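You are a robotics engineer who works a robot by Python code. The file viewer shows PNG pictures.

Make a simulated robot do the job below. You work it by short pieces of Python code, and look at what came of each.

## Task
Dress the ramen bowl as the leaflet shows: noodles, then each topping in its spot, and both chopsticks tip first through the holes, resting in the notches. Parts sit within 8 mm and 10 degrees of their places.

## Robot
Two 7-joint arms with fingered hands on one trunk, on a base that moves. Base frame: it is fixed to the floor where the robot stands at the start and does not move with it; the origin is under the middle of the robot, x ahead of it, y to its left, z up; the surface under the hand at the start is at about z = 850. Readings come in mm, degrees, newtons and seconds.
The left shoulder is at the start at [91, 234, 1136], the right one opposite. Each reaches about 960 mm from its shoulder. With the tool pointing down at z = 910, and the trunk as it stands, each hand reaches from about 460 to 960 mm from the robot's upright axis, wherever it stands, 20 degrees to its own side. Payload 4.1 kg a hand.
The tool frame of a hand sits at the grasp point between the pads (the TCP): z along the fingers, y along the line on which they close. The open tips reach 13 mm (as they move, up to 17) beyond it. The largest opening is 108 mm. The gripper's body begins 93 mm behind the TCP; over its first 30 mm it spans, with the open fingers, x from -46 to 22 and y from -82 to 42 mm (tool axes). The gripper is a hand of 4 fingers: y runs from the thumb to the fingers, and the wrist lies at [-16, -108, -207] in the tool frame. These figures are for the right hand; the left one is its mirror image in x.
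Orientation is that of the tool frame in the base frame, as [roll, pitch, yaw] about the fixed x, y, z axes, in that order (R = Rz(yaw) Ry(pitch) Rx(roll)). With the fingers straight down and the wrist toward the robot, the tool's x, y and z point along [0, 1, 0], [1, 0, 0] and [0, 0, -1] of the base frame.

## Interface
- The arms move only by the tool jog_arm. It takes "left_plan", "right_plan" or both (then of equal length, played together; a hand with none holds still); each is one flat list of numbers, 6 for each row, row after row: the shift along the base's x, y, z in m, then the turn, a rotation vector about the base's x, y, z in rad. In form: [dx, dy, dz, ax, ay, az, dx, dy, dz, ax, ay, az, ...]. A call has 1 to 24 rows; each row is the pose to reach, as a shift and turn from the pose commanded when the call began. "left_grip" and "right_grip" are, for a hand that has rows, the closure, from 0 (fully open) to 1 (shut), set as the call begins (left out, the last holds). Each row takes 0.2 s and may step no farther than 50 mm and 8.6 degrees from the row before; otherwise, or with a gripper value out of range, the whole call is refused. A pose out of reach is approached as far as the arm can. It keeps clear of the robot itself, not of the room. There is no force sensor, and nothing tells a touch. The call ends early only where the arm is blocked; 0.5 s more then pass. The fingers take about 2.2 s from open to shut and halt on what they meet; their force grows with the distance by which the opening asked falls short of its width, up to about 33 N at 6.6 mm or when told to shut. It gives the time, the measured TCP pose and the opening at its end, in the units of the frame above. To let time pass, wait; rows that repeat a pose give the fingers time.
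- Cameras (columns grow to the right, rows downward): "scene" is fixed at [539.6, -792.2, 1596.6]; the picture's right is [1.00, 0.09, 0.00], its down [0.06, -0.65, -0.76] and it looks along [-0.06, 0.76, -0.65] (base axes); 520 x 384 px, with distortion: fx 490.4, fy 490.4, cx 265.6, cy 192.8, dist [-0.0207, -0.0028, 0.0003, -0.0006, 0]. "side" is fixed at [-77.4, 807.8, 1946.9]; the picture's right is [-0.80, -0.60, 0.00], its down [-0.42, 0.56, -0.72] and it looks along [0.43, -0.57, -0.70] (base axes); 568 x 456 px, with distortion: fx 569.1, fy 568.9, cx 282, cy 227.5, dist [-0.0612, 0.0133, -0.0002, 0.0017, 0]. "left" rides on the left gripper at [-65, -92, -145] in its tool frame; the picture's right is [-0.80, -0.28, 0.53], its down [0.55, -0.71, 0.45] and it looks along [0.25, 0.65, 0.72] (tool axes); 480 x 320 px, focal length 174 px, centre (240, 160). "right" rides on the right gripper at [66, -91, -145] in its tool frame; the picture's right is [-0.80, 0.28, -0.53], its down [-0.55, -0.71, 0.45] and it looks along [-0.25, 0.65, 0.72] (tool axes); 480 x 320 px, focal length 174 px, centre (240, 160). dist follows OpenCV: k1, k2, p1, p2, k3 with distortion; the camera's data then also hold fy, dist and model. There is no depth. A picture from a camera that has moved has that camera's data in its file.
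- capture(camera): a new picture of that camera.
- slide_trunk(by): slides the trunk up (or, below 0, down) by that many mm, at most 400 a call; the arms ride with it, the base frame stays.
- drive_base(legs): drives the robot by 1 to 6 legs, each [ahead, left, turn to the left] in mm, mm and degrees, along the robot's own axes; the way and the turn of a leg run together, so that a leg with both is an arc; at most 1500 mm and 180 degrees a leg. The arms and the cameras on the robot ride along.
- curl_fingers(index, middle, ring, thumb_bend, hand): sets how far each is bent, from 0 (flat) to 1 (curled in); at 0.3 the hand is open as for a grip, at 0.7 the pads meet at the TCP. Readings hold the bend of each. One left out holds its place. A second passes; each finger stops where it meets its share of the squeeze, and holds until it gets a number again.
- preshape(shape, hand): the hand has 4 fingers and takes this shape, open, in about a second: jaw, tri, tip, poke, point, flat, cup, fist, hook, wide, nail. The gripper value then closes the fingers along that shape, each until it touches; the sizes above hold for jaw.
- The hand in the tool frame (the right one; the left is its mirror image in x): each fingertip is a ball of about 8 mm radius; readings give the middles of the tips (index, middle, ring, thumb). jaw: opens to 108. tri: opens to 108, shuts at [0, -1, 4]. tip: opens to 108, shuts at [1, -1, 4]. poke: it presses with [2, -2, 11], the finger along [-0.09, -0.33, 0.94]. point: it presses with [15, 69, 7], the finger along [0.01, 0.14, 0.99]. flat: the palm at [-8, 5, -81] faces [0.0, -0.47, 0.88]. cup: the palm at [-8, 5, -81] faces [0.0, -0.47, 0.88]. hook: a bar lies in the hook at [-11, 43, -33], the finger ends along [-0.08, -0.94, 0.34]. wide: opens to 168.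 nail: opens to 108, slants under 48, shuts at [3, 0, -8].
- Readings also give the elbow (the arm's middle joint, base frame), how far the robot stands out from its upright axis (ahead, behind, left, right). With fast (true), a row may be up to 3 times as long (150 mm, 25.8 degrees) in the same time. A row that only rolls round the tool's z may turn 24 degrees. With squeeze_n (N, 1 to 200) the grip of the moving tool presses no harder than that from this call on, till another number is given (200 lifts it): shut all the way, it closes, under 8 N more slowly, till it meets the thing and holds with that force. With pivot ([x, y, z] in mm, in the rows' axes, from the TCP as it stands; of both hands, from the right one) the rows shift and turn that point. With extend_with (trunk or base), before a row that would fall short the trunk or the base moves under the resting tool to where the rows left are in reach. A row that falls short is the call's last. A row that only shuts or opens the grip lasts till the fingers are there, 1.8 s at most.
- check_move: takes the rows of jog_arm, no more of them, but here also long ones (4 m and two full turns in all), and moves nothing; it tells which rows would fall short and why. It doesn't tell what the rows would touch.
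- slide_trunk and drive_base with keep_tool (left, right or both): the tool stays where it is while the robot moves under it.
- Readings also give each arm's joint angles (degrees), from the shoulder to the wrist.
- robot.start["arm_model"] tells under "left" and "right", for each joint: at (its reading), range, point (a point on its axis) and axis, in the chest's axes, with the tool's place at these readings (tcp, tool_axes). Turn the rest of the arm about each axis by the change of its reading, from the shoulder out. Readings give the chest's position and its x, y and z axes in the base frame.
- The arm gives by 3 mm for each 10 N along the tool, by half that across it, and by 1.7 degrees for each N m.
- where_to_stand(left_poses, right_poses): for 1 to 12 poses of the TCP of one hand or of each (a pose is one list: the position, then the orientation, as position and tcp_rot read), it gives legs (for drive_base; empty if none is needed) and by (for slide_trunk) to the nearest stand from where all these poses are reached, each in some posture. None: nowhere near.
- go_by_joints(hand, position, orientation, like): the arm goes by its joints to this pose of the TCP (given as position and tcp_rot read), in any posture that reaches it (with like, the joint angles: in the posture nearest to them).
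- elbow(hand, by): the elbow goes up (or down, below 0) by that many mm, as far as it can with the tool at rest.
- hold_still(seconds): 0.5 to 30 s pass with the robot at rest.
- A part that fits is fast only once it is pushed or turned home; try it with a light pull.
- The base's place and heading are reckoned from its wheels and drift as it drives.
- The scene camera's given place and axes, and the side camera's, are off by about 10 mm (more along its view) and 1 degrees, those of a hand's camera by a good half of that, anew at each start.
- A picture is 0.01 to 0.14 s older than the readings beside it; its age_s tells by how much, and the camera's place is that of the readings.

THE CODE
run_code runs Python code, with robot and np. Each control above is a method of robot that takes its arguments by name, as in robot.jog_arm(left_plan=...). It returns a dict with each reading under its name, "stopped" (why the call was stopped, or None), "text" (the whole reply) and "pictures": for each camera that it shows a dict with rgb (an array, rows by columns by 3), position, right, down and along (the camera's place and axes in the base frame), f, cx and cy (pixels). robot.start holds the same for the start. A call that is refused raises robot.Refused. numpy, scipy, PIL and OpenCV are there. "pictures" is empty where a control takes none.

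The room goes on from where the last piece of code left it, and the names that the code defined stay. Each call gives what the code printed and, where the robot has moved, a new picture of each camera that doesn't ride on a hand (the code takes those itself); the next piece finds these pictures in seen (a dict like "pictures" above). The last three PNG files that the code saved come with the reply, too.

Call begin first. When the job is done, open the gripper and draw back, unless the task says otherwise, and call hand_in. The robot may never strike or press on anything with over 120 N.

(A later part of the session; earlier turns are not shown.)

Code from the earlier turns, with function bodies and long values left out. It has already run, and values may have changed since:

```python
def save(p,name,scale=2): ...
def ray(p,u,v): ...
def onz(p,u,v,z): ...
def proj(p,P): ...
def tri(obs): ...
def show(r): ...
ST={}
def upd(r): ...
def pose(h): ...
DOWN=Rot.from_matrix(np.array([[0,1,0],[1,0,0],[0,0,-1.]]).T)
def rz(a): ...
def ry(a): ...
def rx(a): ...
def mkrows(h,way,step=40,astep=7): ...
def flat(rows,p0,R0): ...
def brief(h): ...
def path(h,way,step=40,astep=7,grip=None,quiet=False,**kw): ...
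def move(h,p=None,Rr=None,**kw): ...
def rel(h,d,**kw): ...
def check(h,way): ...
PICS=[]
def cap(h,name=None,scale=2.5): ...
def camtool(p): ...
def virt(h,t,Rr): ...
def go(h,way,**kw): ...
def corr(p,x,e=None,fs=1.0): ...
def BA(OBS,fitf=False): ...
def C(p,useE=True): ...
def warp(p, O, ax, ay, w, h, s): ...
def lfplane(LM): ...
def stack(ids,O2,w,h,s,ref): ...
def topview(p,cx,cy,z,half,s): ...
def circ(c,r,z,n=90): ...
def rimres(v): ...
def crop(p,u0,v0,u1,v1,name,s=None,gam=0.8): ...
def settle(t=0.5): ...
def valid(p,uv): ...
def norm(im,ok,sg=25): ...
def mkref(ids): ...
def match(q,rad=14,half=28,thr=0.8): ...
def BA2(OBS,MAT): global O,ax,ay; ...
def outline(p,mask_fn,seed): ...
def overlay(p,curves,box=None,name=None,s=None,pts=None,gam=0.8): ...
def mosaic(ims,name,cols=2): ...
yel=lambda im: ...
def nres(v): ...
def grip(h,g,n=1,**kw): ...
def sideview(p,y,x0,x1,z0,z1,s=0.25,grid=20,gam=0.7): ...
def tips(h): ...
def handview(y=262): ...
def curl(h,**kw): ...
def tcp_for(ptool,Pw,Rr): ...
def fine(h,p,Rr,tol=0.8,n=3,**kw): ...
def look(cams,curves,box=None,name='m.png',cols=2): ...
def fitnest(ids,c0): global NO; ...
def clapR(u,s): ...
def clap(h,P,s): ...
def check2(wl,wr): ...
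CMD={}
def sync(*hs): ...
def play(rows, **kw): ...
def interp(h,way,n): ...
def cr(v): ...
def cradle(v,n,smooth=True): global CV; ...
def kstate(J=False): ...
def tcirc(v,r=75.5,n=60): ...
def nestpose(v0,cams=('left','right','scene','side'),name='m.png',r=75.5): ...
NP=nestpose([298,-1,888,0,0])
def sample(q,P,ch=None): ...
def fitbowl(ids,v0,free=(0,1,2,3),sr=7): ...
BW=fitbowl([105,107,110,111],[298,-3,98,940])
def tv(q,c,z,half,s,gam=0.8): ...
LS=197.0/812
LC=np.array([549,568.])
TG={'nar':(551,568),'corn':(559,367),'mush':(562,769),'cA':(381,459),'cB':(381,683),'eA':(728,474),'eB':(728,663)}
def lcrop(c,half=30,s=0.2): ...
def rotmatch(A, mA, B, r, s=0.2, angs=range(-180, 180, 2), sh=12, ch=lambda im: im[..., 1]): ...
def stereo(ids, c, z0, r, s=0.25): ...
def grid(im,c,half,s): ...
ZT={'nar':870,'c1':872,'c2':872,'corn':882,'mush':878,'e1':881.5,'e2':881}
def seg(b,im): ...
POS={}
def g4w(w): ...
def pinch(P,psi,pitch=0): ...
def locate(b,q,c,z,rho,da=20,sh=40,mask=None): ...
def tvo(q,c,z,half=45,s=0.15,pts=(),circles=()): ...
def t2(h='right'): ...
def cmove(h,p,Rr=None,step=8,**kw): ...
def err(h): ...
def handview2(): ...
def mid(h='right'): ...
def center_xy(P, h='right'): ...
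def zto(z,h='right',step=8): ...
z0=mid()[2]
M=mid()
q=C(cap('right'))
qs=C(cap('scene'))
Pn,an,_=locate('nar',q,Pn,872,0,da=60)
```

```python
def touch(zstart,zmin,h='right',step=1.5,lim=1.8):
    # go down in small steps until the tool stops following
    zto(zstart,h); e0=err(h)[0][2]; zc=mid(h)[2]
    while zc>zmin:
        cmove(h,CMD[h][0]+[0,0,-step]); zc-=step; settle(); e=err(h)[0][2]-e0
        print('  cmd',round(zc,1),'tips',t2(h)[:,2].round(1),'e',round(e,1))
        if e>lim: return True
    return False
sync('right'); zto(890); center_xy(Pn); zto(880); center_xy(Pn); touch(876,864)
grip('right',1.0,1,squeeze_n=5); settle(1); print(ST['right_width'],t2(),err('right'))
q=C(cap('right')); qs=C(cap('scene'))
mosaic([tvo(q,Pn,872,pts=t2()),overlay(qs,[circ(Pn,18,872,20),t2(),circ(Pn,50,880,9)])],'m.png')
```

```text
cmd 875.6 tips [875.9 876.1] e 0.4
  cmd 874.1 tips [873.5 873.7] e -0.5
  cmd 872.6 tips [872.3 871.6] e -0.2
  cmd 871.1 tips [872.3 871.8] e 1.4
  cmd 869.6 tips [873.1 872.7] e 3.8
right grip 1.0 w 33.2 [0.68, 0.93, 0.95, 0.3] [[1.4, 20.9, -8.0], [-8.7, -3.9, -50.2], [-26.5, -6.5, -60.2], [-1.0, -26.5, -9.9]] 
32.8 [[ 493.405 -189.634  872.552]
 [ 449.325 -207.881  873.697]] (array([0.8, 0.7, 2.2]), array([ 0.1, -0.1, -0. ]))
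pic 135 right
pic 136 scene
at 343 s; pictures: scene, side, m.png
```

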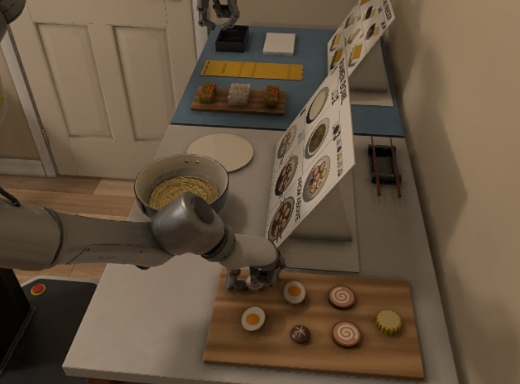

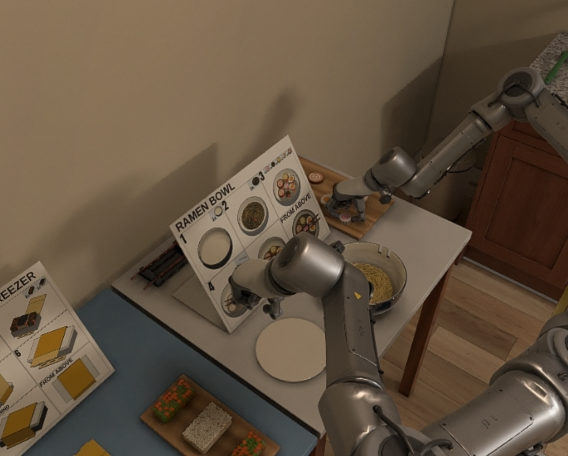

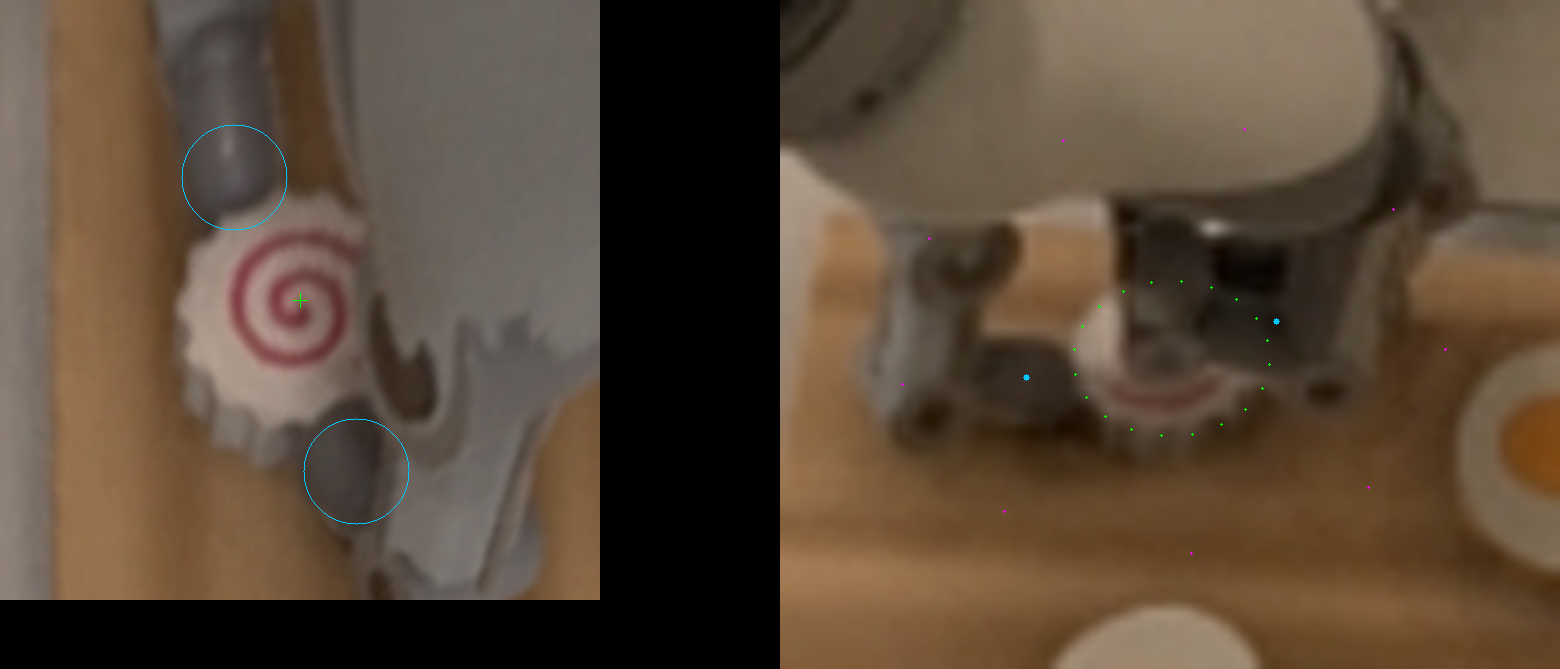

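```python
cmove('right',CMD['right'][0]+[0,0,18],step=6); print(ST['right_width']); settle(2); print(ST['right_width'],t2(),err('right'))
q=C(cap('right')); qs=C(cap('scene')); M=mid()
locate('nar',q,M,M[2],10,mask=lambda x,y:x<6)
mosaic([tvo(q,M,M[2],pts=t2()),overlay(qs,[circ(M,18,M[2],20),t2(),circ(M,50,880,9)])],'m.png')
```

```text
32.3
32.3 [[ 494.5   -190.821  887.65 ]
 [ 449.964 -209.228  888.186]] (array([ 1.9, -0.5, -0.7]), array([ 0. , -0.1, -0. ]))
pic 137 right
pic 138 scene
locate nar right [ 473.2 -199.6  887.9] rot -10.0 score 0.73
at 347 s; pictures: scene, side, m.png
```

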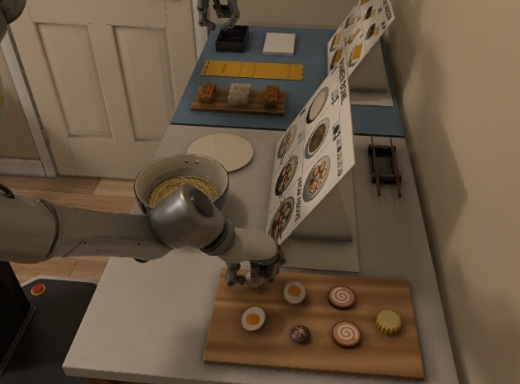

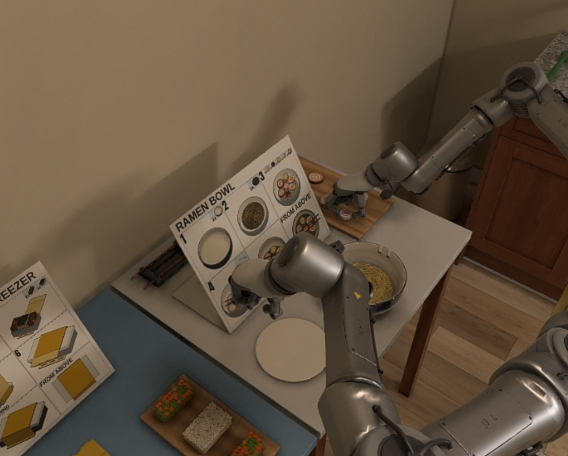

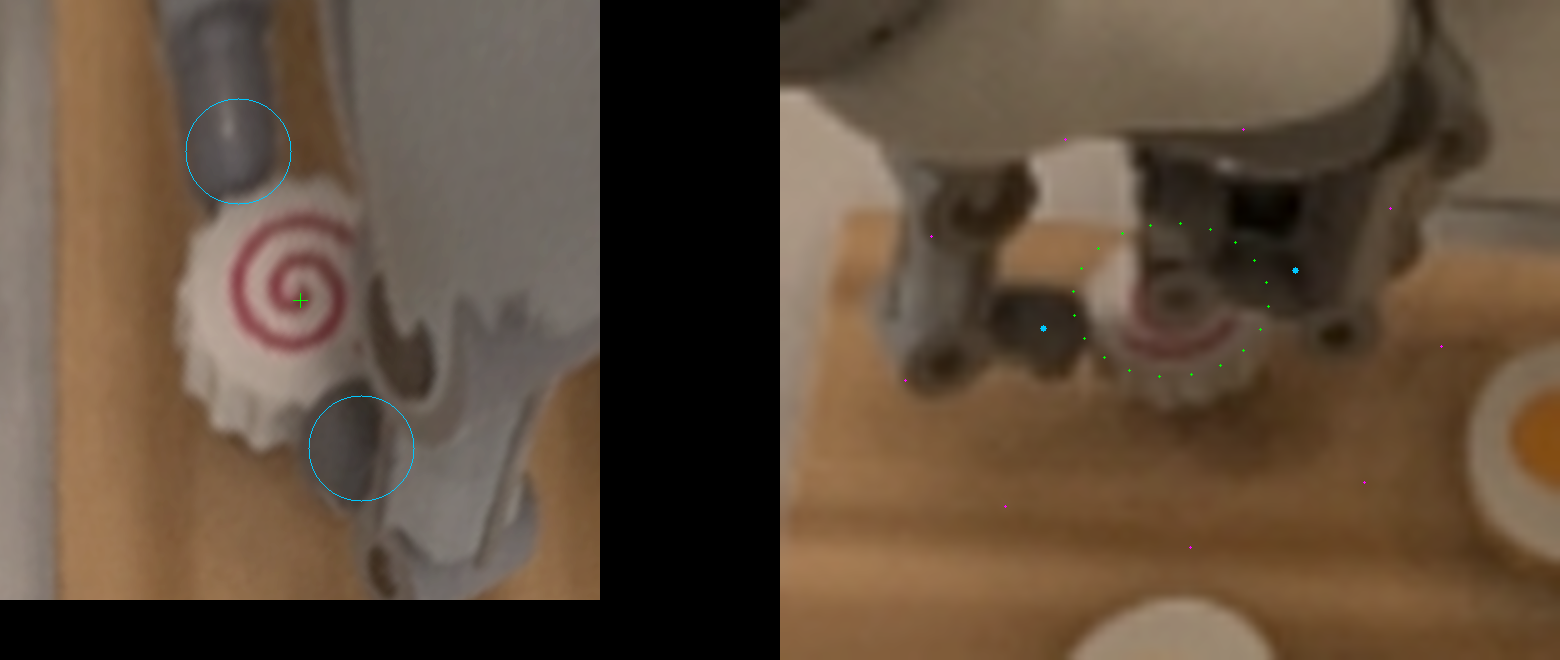

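```python
def held(P,psi,pitch=-1.5,h='right'):
    F=np.array(ST[h+'_fingertips']); Rr=rz(psi)*ry(pitch)*DOWN; return tcp_for((F[0]+F[3])/2,P,Rr),Rr
way=[held([470,-200,975],20),held([300,-4,975],-22),held([300,-4,930],-22)]
go('right',way,step=20,astep=4); settle(); print(ST['right_width'],t2())
i=cap('right')['id']; BWn=fitbowl([i],BW,(0,1))
mosaic([tvo(C(k),BW,923.5,half=110,s=0.28) for k in (110,111)]+[tvo(C(i),BW,942,half=110,s=0.28,circles=[(BWn,97.6)]),tvo(C(i),mid(),mid()[2],pts=t2())],'m.png')
```

```text
right t 351.7 [302.2, -4.3, 921.0] [178.6, 0.1, 68.2] w 31.6 J [99.8, 30.5, -109.3, 127.4, 54.8, -86.2, 147.1] elb [235.1, -271.2, 1299.2] chest [-229.9, 0.8, 1204.2]  
31.6 [[321.294 -10.952 929.594]
 [277.632   4.897 930.063]]
pic 139 right
bowl [297.9  -4.1  97.6 942. ] 34 0.4
at 352 s; pictures: scene, side, m.png
```

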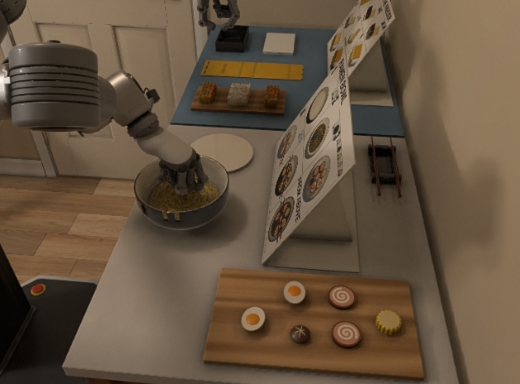

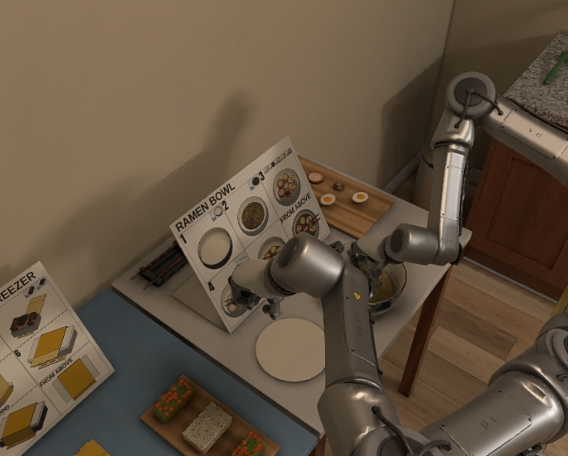

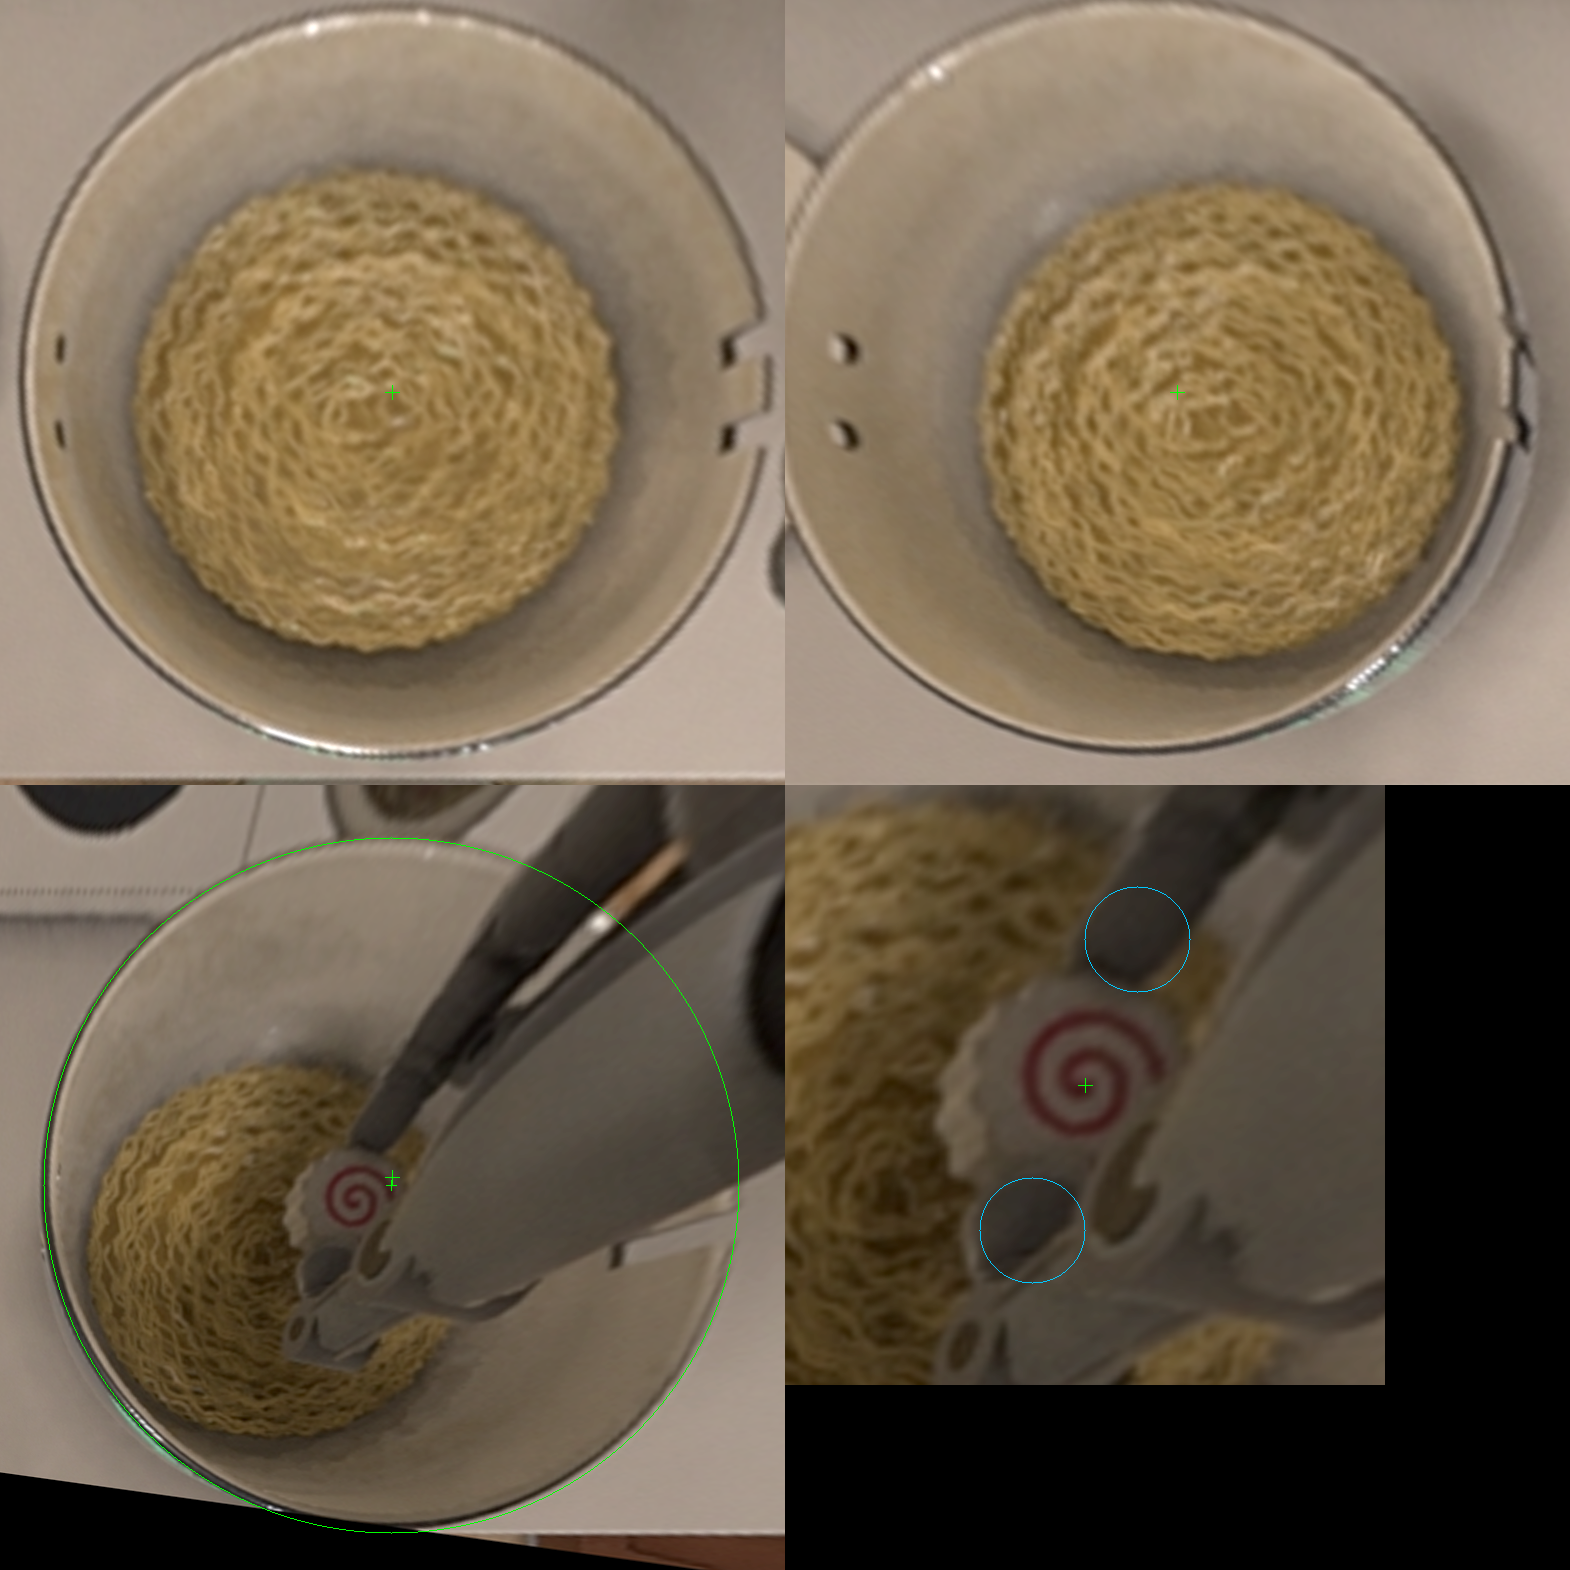

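```python
BC=np.array([299.3,-3.8,0])
sync('right'); zto(912); center_xy(BC); touch(905,890); print(ST['right_width'])
q=C(cap('right')); im1=tvo(q,mid(),mid()[2],pts=t2())
cmove('right',CMD['right'][0]+[0,0,2]); grip('right',g4w(44),3); settle()
cmove('right',CMD['right'][0]+[0,0,15],step=5); cmove('right',CMD['right'][0]+[0,0,60],step=20)
go('right',[([310,-70,1030],ry(15)*DOWN)]); settle(); q=C(cap('right')); fitbowl([q['id']],BW,(0,1))
locate('nar',q,BC,900,-32)
mosaic([im1,tvo(q,BC,900,half=90,s=0.25)],'m.png')
```

```text
cmd 902.2 tips [904.3 904.8] e 2.3
31.6
pic 140 right
right grip 0.5765765765765766 w 46.6 [0.59, 0.93, 0.95, 0.31] [[-0.9, 30.0, -7.1], [-8.9, -4.3, -51.6], [-26.3, -7.0, -60.2], [-1.7, -30.4, -8.6]] 
right t 363.0 [311.3, -69.2, 1030.5] [-165.2, -0.1, 89.8] w 46.6 J [106.8, 53.8, -101.1, 129.7, 75.0, -66.0, 101.9] elb [170.4, -399.4, 1378.2] chest [-230.5, 0.0, 1206.4]  
pic 141 right
bowl [299.9  -3.9  97.6 942. ] 82 0.26
locate nar right [301.5  -6.  900. ] rot -32.0 score 0.97
at 363 s; pictures: scene, side, m.png
```

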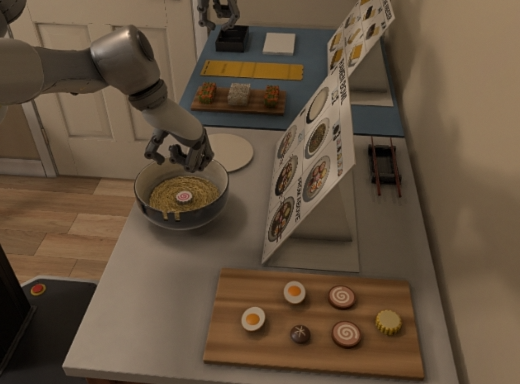

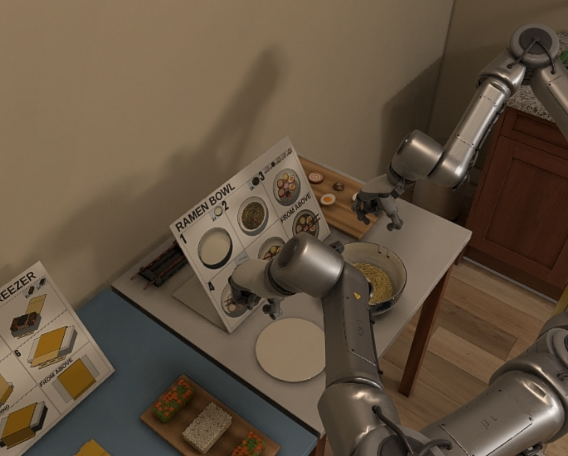

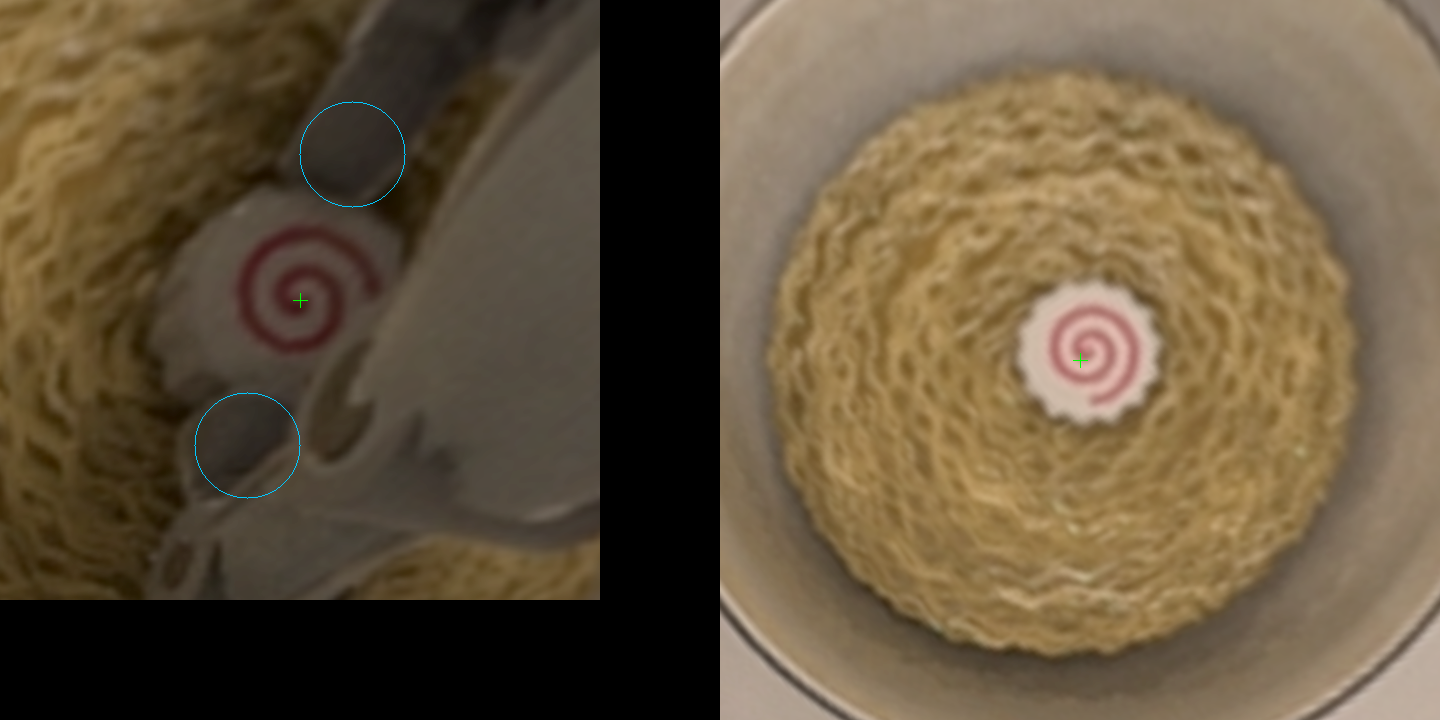

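```python
go('right',[([330,-150,1010],rz(35)*ry(10)*DOWN)]); settle(); j=cap('right')['id']; fitbowl([j],BW,(0,1)); fitbowl([141,j],BW)
print(stereo([141,j],(301.5,-6),902,15))
for d in [(45,0),(-45,0),(0,45),(0,-40),(30,30),(-30,-30)]:
    print(d,stereo([141,j],(299+d[0],-2+d[1]),892,14))
_cap=cap
def nestfit(ids,v0,name='m.png',r=75.5):
    global cap
    it=iter(ids); cap=lambda c:PICS[next(it)]
    try: return nestpose(v0,cams=ids,name=name,r=r)
    finally: cap=_cap
NP=nestfit([141,j],NP)
```

```text
right t 365.6 [328.8, -150.5, 1010.2] [-169.9, -0.4, 125.2] w 46.6 J [100.4, 68.5, -104.7, 130.1, 69.8, -45.7, 56.4] elb [116.1, -487.7, 1355.7] chest [-229.4, 1.3, 1206.7]  
pic 142 right
bowl [299.8  -3.   97.6 942. ] 58 0.27
bowl [299.6  -3.9  96.9 943.4] 140 0.24
(np.float32(0.9177055), np.float64(903.5))
(45, 0) (np.float32(0.7638849), np.float64(893.5))
(-45, 0) (np.float32(0.48985928), np.float64(892.0))
(0, 45) (np.float32(0.82896066), np.float64(894.0))
(0, -40) (np.float32(0.7022103), np.float64(893.5))
(30, 30) (np.float32(0.7928393), np.float64(893.0))
(-30, -30) (np.float32(0.58030814), np.float64(892.5))
nest pose [299.    0.6 889.4   1.    2.3] n 173
at 366 s; pictures: scene, side, m.png
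```

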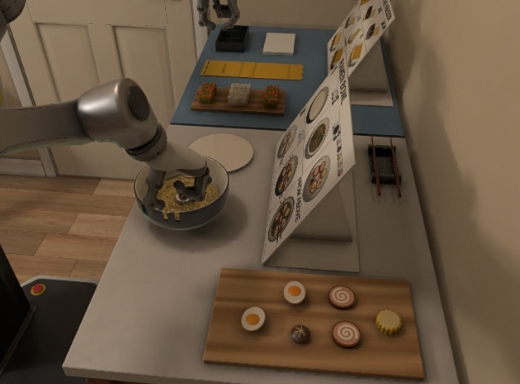

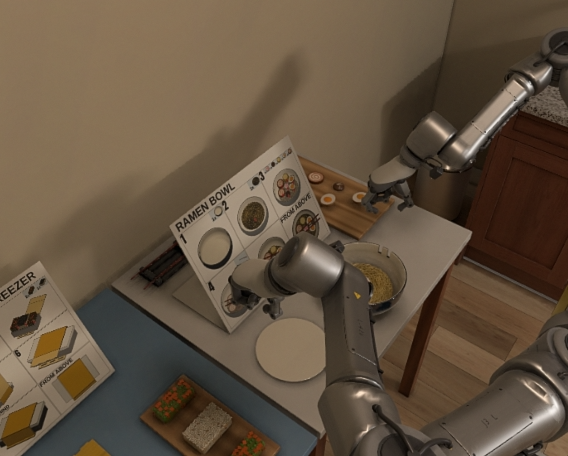

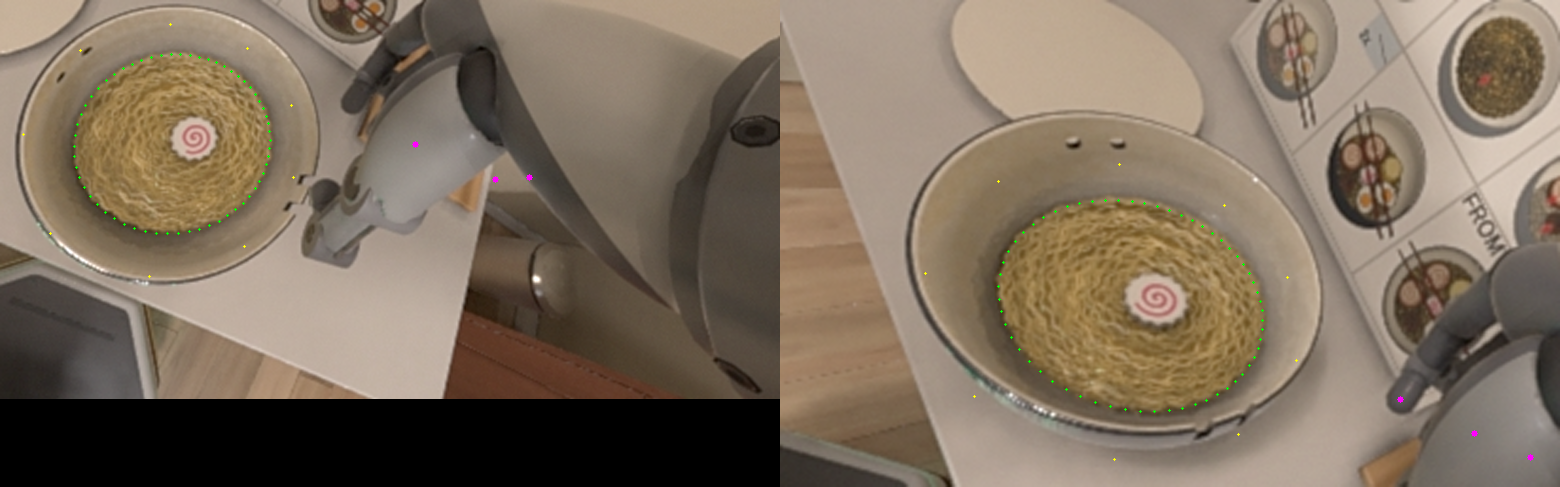

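```python
Pn=np.array([301.2,-6,0])
go('right',[held([301,-30,985],10),held([301,-6,930],0)]); settle()
sync('right'); zto(915); center_xy(Pn); touch(906,896,lim=2.2)
cmove('right',CMD['right'][0]+[0,-5.5,0],step=1); settle(); print(t2(),err('right'))
cmove('right',CMD['right'][0]+[0,0,15],step=3); cmove('right',CMD['right'][0]+[0,0,60],step=20)
def survey():
    ids=[]
    for t,Rv in [([310,-70,1030],ry(15)*DOWN),([330,-150,1010],rz(35)*ry(10)*DOWN)]:
        go('right',[(t,Rv)],quiet=True); settle(); ids.append(cap('right')['id'])
    return ids
ids=survey(); BW=fitbowl(ids,[300,-4,97.2,943],(0,1)); NP=nestfit(ids,NP,name=None); locate('nar',C(ids[0]),BC,903.5,-32)
mosaic([tvo(C(i),BW,893.3,half=100,s=0.26,circles=[(BW,75.5)]) for i in ids],'m.png')
```

```text
right t 368.4 [301.3, -4.9, 921.0] [178.2, 0.6, 89.9] w 46.6 J [88.4, 38.0, -102.8, 130.5, 38.0, -83.9, 122.5] elb [224.4, -343.6, 1240.9] chest [-229.6, 1.8, 1205.2]  
  cmd 905.6 tips [905.1 904.7] e -0.7
  cmd 904.1 tips [902.3 901.9] e -2.0
  cmd 902.6 tips [902.7 902.4] e 0.0
  cmd 901.1 tips [902.5 902.5] e 1.3
  cmd 899.6 tips [902.8 903.1] e 3.3
[[331.047 -10.487 902.83 ]
 [269.929 -11.786 903.052]] (array([-0.2,  0.7,  4.4]), array([0.5, 0.6, 0.1]))
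pic 143 right
pic 144 right
bowl [299.8  -5.4  97.2 943. ] 141 0.53
nest pose [299.9  -0.8 892.    0.3   3.9] n 176
locate nar right [301.1  -7.8 903.5] rot -32.0 score 0.97
at 385 s; pictures: scene, side, m.png
```

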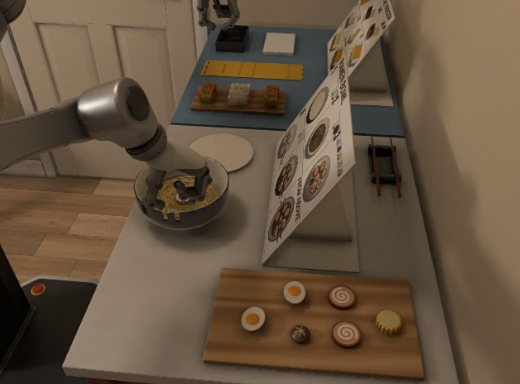

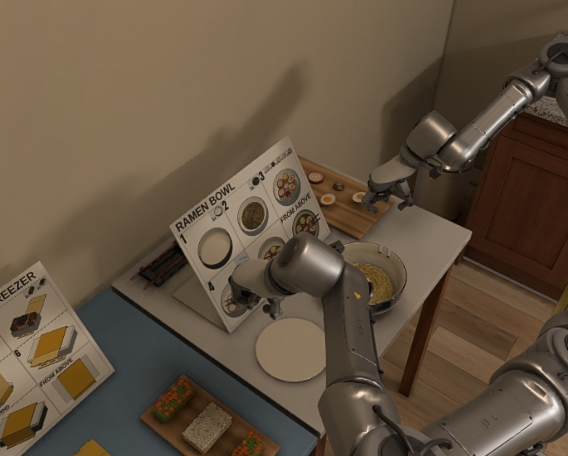

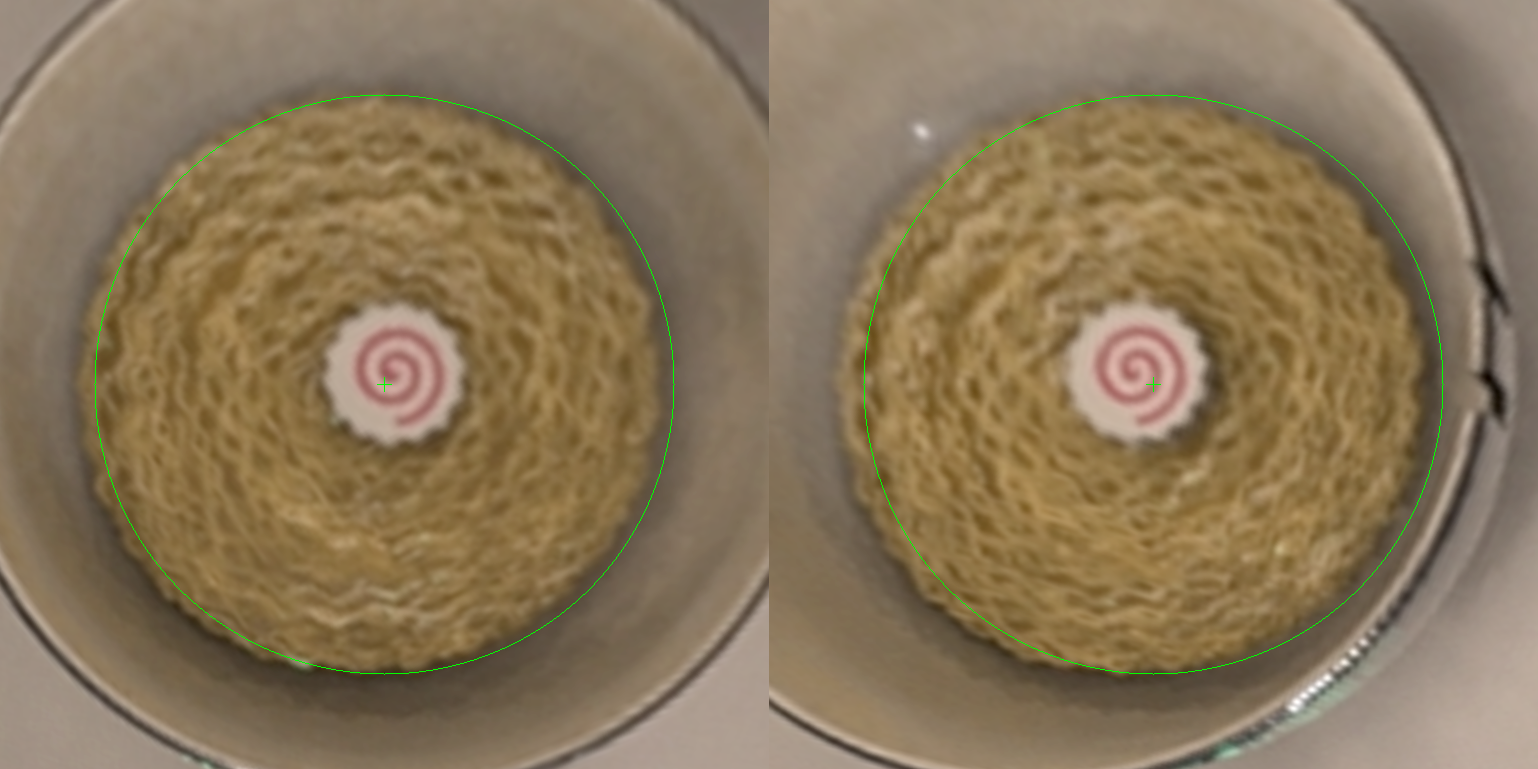

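```python
BC=np.array([299.8,-3.2,0]); Pn=np.array([301.1,-7.8,0])
go('right',[held([301,-30,985],10),held([301,-7,930],0)],quiet=True); settle()
sync('right'); zto(912); center_xy(Pn); zto(903.5,step=3); print(t2())
grip('right',1.0,1,squeeze_n=5); settle(0.7); print(ST['right_width'],mid())
cmove('right',CMD['right'][0]+(BC-Pn)*1.05,step=1.2); settle(); print(mid(),ST['right_width'])
grip('right',g4w(44),3); settle()
cmove('right',CMD['right'][0]+[0,0,15],step=5); cmove('right',CMD['right'][0]+[0,0,60],step=20)
ids=survey(); BW=fitbowl(ids,BW,(0,1)); locate('nar',C(ids[0]),BC,903.5,-32); locate('nar',C(ids[1]),BC,903.5,-32)
mosaic([tvo(C(i),BC,903.5,half=100,s=0.26,circles=[(BC,18)]) for i in ids],'m.png')
```

```text
[[331.679  -6.472 902.692]
 [270.561  -7.774 902.384]]
right grip 1.0 w 32.9 [0.68, 0.97, 0.98, 0.3] [[2.2, 22.5, -8.4], [-9.4, -3.7, -57.8], [-26.9, -7.2, -64.9], [-1.0, -25.7, -9.8]] 
32.7 [299.647  -5.353 903.449]
[297.747  -1.568 904.85 ] 32.7
right grip 0.5765765765765766 w 46.0 [0.59, 0.93, 0.95, 0.31] [[0.0, 29.9, -7.9], [-9.5, -3.8, -50.4], [-26.8, -8.2, -60.3], [-2.2, -31.2, -9.8]] 
pic 145 right
pic 146 right
bowl [299.4  -3.   97.2 943. ] 146 0.5
locate nar right [300.4  -0.2 903.5] rot -34.0 score 0.97
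locate nar right [298.8  -0.4 903.5] rot -34.0 score 0.97
at 404 s; pictures: scene, side, m.png
```

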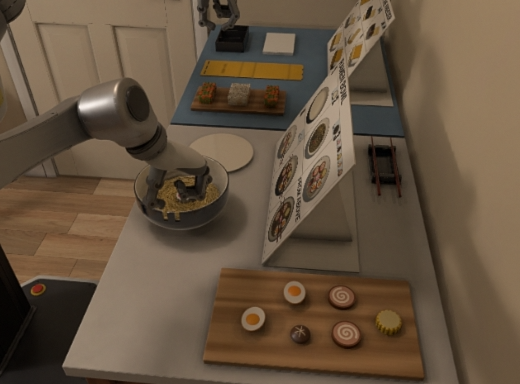

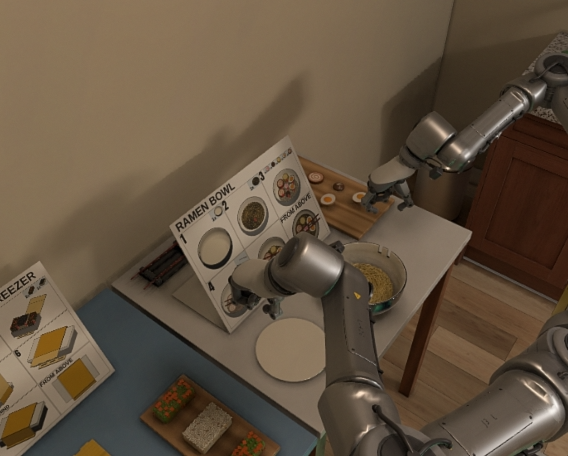

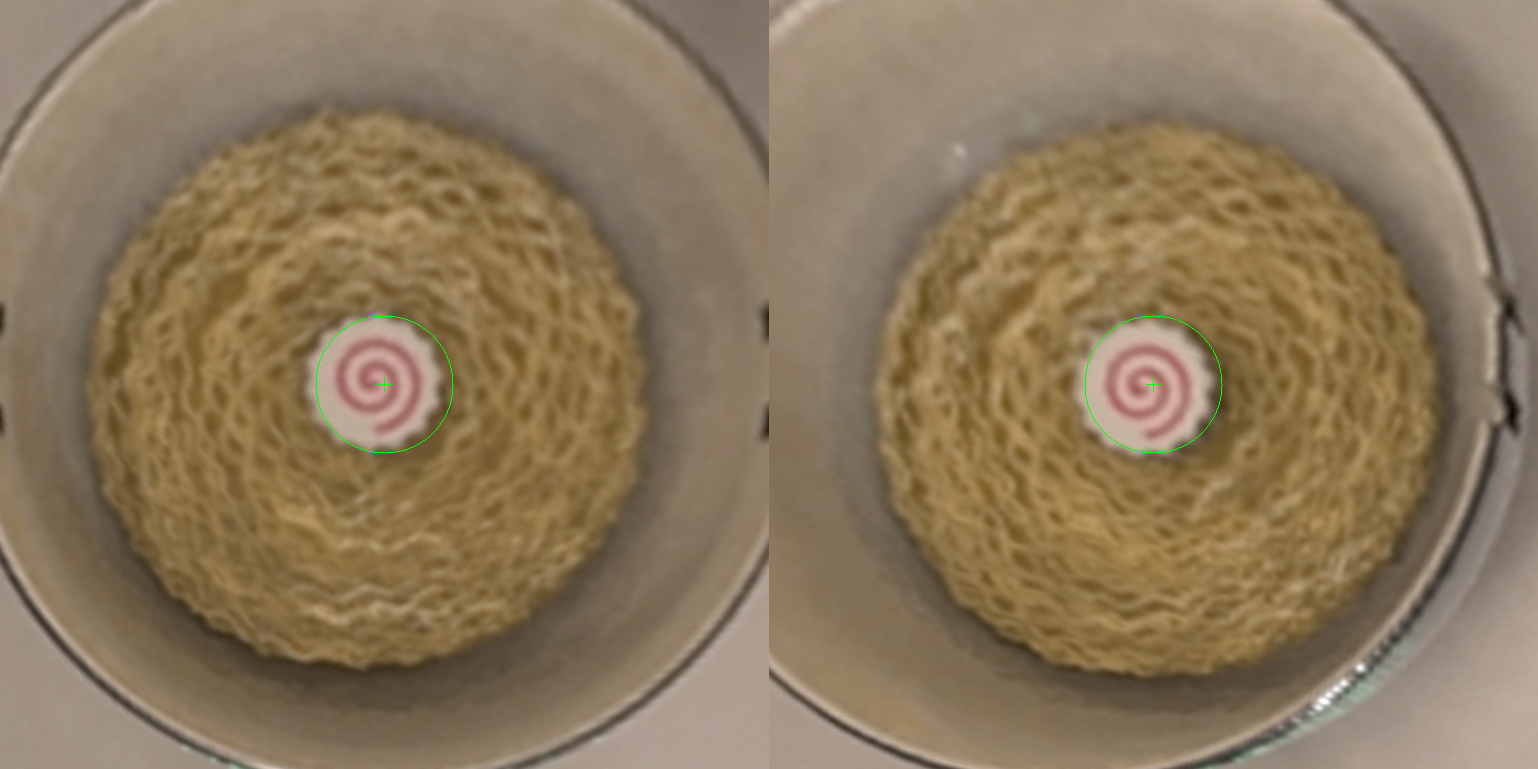

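```python
REL={k:np.array([-(v[1]-LC[1])*LS,-(v[0]-LC[0])*LS,0]) for k,v in TG.items()}; print(REL)
BC=np.array([BW[0],BW[1]+2.2,0])
def hover(b,psi,w,z=915,via=None,rho=0,zt=None):
    P=POS[b].copy(); P[2]=z; zt=zt or ZT[b]
    grip('right',g4w(w),3,squeeze_n=200); settle(0.5)
    F=np.array(ST['right_fingertips']); pit=float(np.degrees(np.arctan2(F[3,2]-F[0,2],F[0,1]-F[3,1]))); print('pitch',pit)
    go('right',(via or [])+[held(P+[0,0,60],psi,pit),held(P,psi,pit)]); settle()
    q=C(cap('right')); Pn,an,sc=locate(b,q,P,zt,rho); return Pn,an,pit,q
Pn,an,pit,q=hover('c2',-25,55,z=925,via=[held([450,-270,1000],0)],zt=873)
mosaic([tvo(q,Pn,873,half=70,s=0.2,pts=t2()),overlay(C(cap('scene')),[circ(Pn,23.7,873,20),t2(),circ(Pn,80,880,9)])],'m.png')
```

```text
{'nar': array([-0.   , -0.485,  0.   ]), 'corn': array([48.765, -2.426,  0.   ]), 'mush': array([-48.765,  -3.154,   0.   ]), 'cA': array([26.445, 40.759,  0.   ]), 'cB': array([-27.9  ,  40.759,   0.   ]), 'eA': array([ 22.805, -43.427,   0.   ]), 'eB': array([-23.048, -43.427,   0.   ])}
right grip 0.4774774774774775 w 56.3 [0.52, 0.93, 0.95, 0.34] [[0.1, 36.2, -3.4], [-9.5, -3.8, -50.4], [-26.8, -8.2, -60.3], [-3.2, -35.8, -5.0]] 
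pitch -1.2730300200567113
right t 408.9 [640.7, -293.6, 921.2] [178.9, 0.0, 65.0] w 56.4 J [76.3, 41.3, -85.0, 61.3, 54.5, -58.2, 76.2] elb [210.2, -380.4, 1183.0] chest [-228.9, -0.2, 1208.3]  
pic 147 right
locate c2 right [ 641.2 -294.2  873. ] rot -2.0 score 0.94
pic 148 scene
at 409 s; pictures: scene, side, m.png
```

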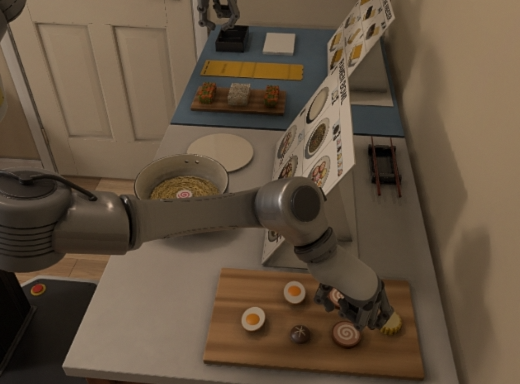

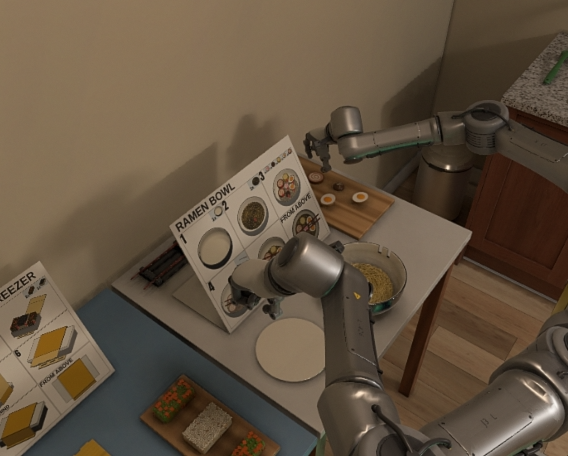

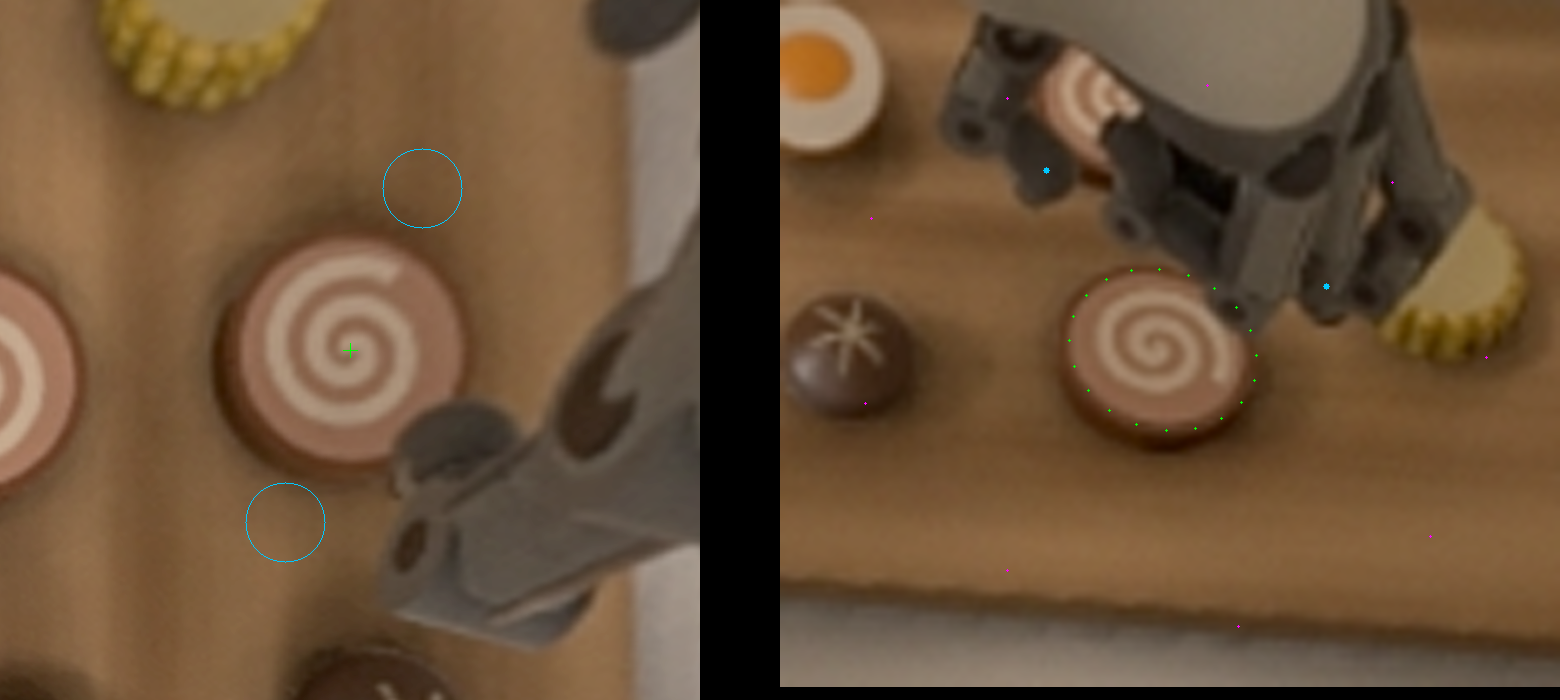

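```python
sync('right'); zto(888); center_xy(Pn); zto(880); center_xy(Pn); touch(876,866,lim=1.2)
grip('right',g4w(51),2); settle(); print(t2())
touch(mid()[2],866,lim=1.2)
grip('right',g4w(47.5),2); settle(); print(t2(),err('right'))
touch(mid()[2],866,lim=1.2)
grip('right',1.0,1,squeeze_n=5); settle(1); print(ST['right_width'],t2(),err('right'))
def lookheld(r,b=None,rho=0):
    q=C(cap('right')); qs=C(cap('scene')); M=mid()
    mosaic([tvo(q,M,M[2],pts=t2()),overlay(qs,[circ(M,r,M[2],20),t2(),circ(M,55,M[2],9)])],'m.png'); return q
lookheld(23.7)
```

```text
cmd 873.7 tips [874.1 874.5] e 0.6
  cmd 872.2 tips [873.8 874.2] e 1.8
right grip 0.5135135135135135 w 53.0 [0.59, 0.98, 1.0, 0.26] [[0.7, 29.9, -4.8], [-8.6, -4.0, -58.6], [-27.4, -6.6, -66.3], [-1.6, -31.0, -5.5]] 
[[ 669.697 -303.204  873.62 ]
 [ 612.205 -278.812  873.635]]
  cmd 872.7 tips [874.5 874.2] e 1.9
right grip 0.545045045045045 w 45.1 [0.6, 0.97, 0.98, 0.3] [[-0.5, 29.1, -7.7], [-8.6, -3.5, -56.7], [-27.9, -6.9, -64.7], [-0.6, -31.2, -8.8]] 
[[ 669.365 -306.165  876.233]
 [ 612.18  -280.706  874.842]] (array([ 0.7, -0.1,  0.1]), array([-0. ,  0.1, -0.1]))
  cmd 873.6 tips [874.9 873.4] e 0.0
  cmd 872.1 tips [874.5 872.9] e 1.1
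  cmd 870.6 tips [873.3 872.3] e 2.0
right grip 1.0 w 45.5 [0.6, 0.97, 0.98, 0.31] [[1.6, 28.7, -8.2], [-9.6, -3.6, -56.9], [-27.3, -7.1, -65.8], [-2.2, -32.1, -8.1]] 
45.5 [[ 667.272 -302.07   873.5  ]
 [ 610.534 -279.923  872.339]] (array([-0.9,  0.8,  2.1]), array([0. , 0.1, 0.1]))
pic 149 right
pic 150 scene
at 428 s; pictures: scene, side, m.png
```

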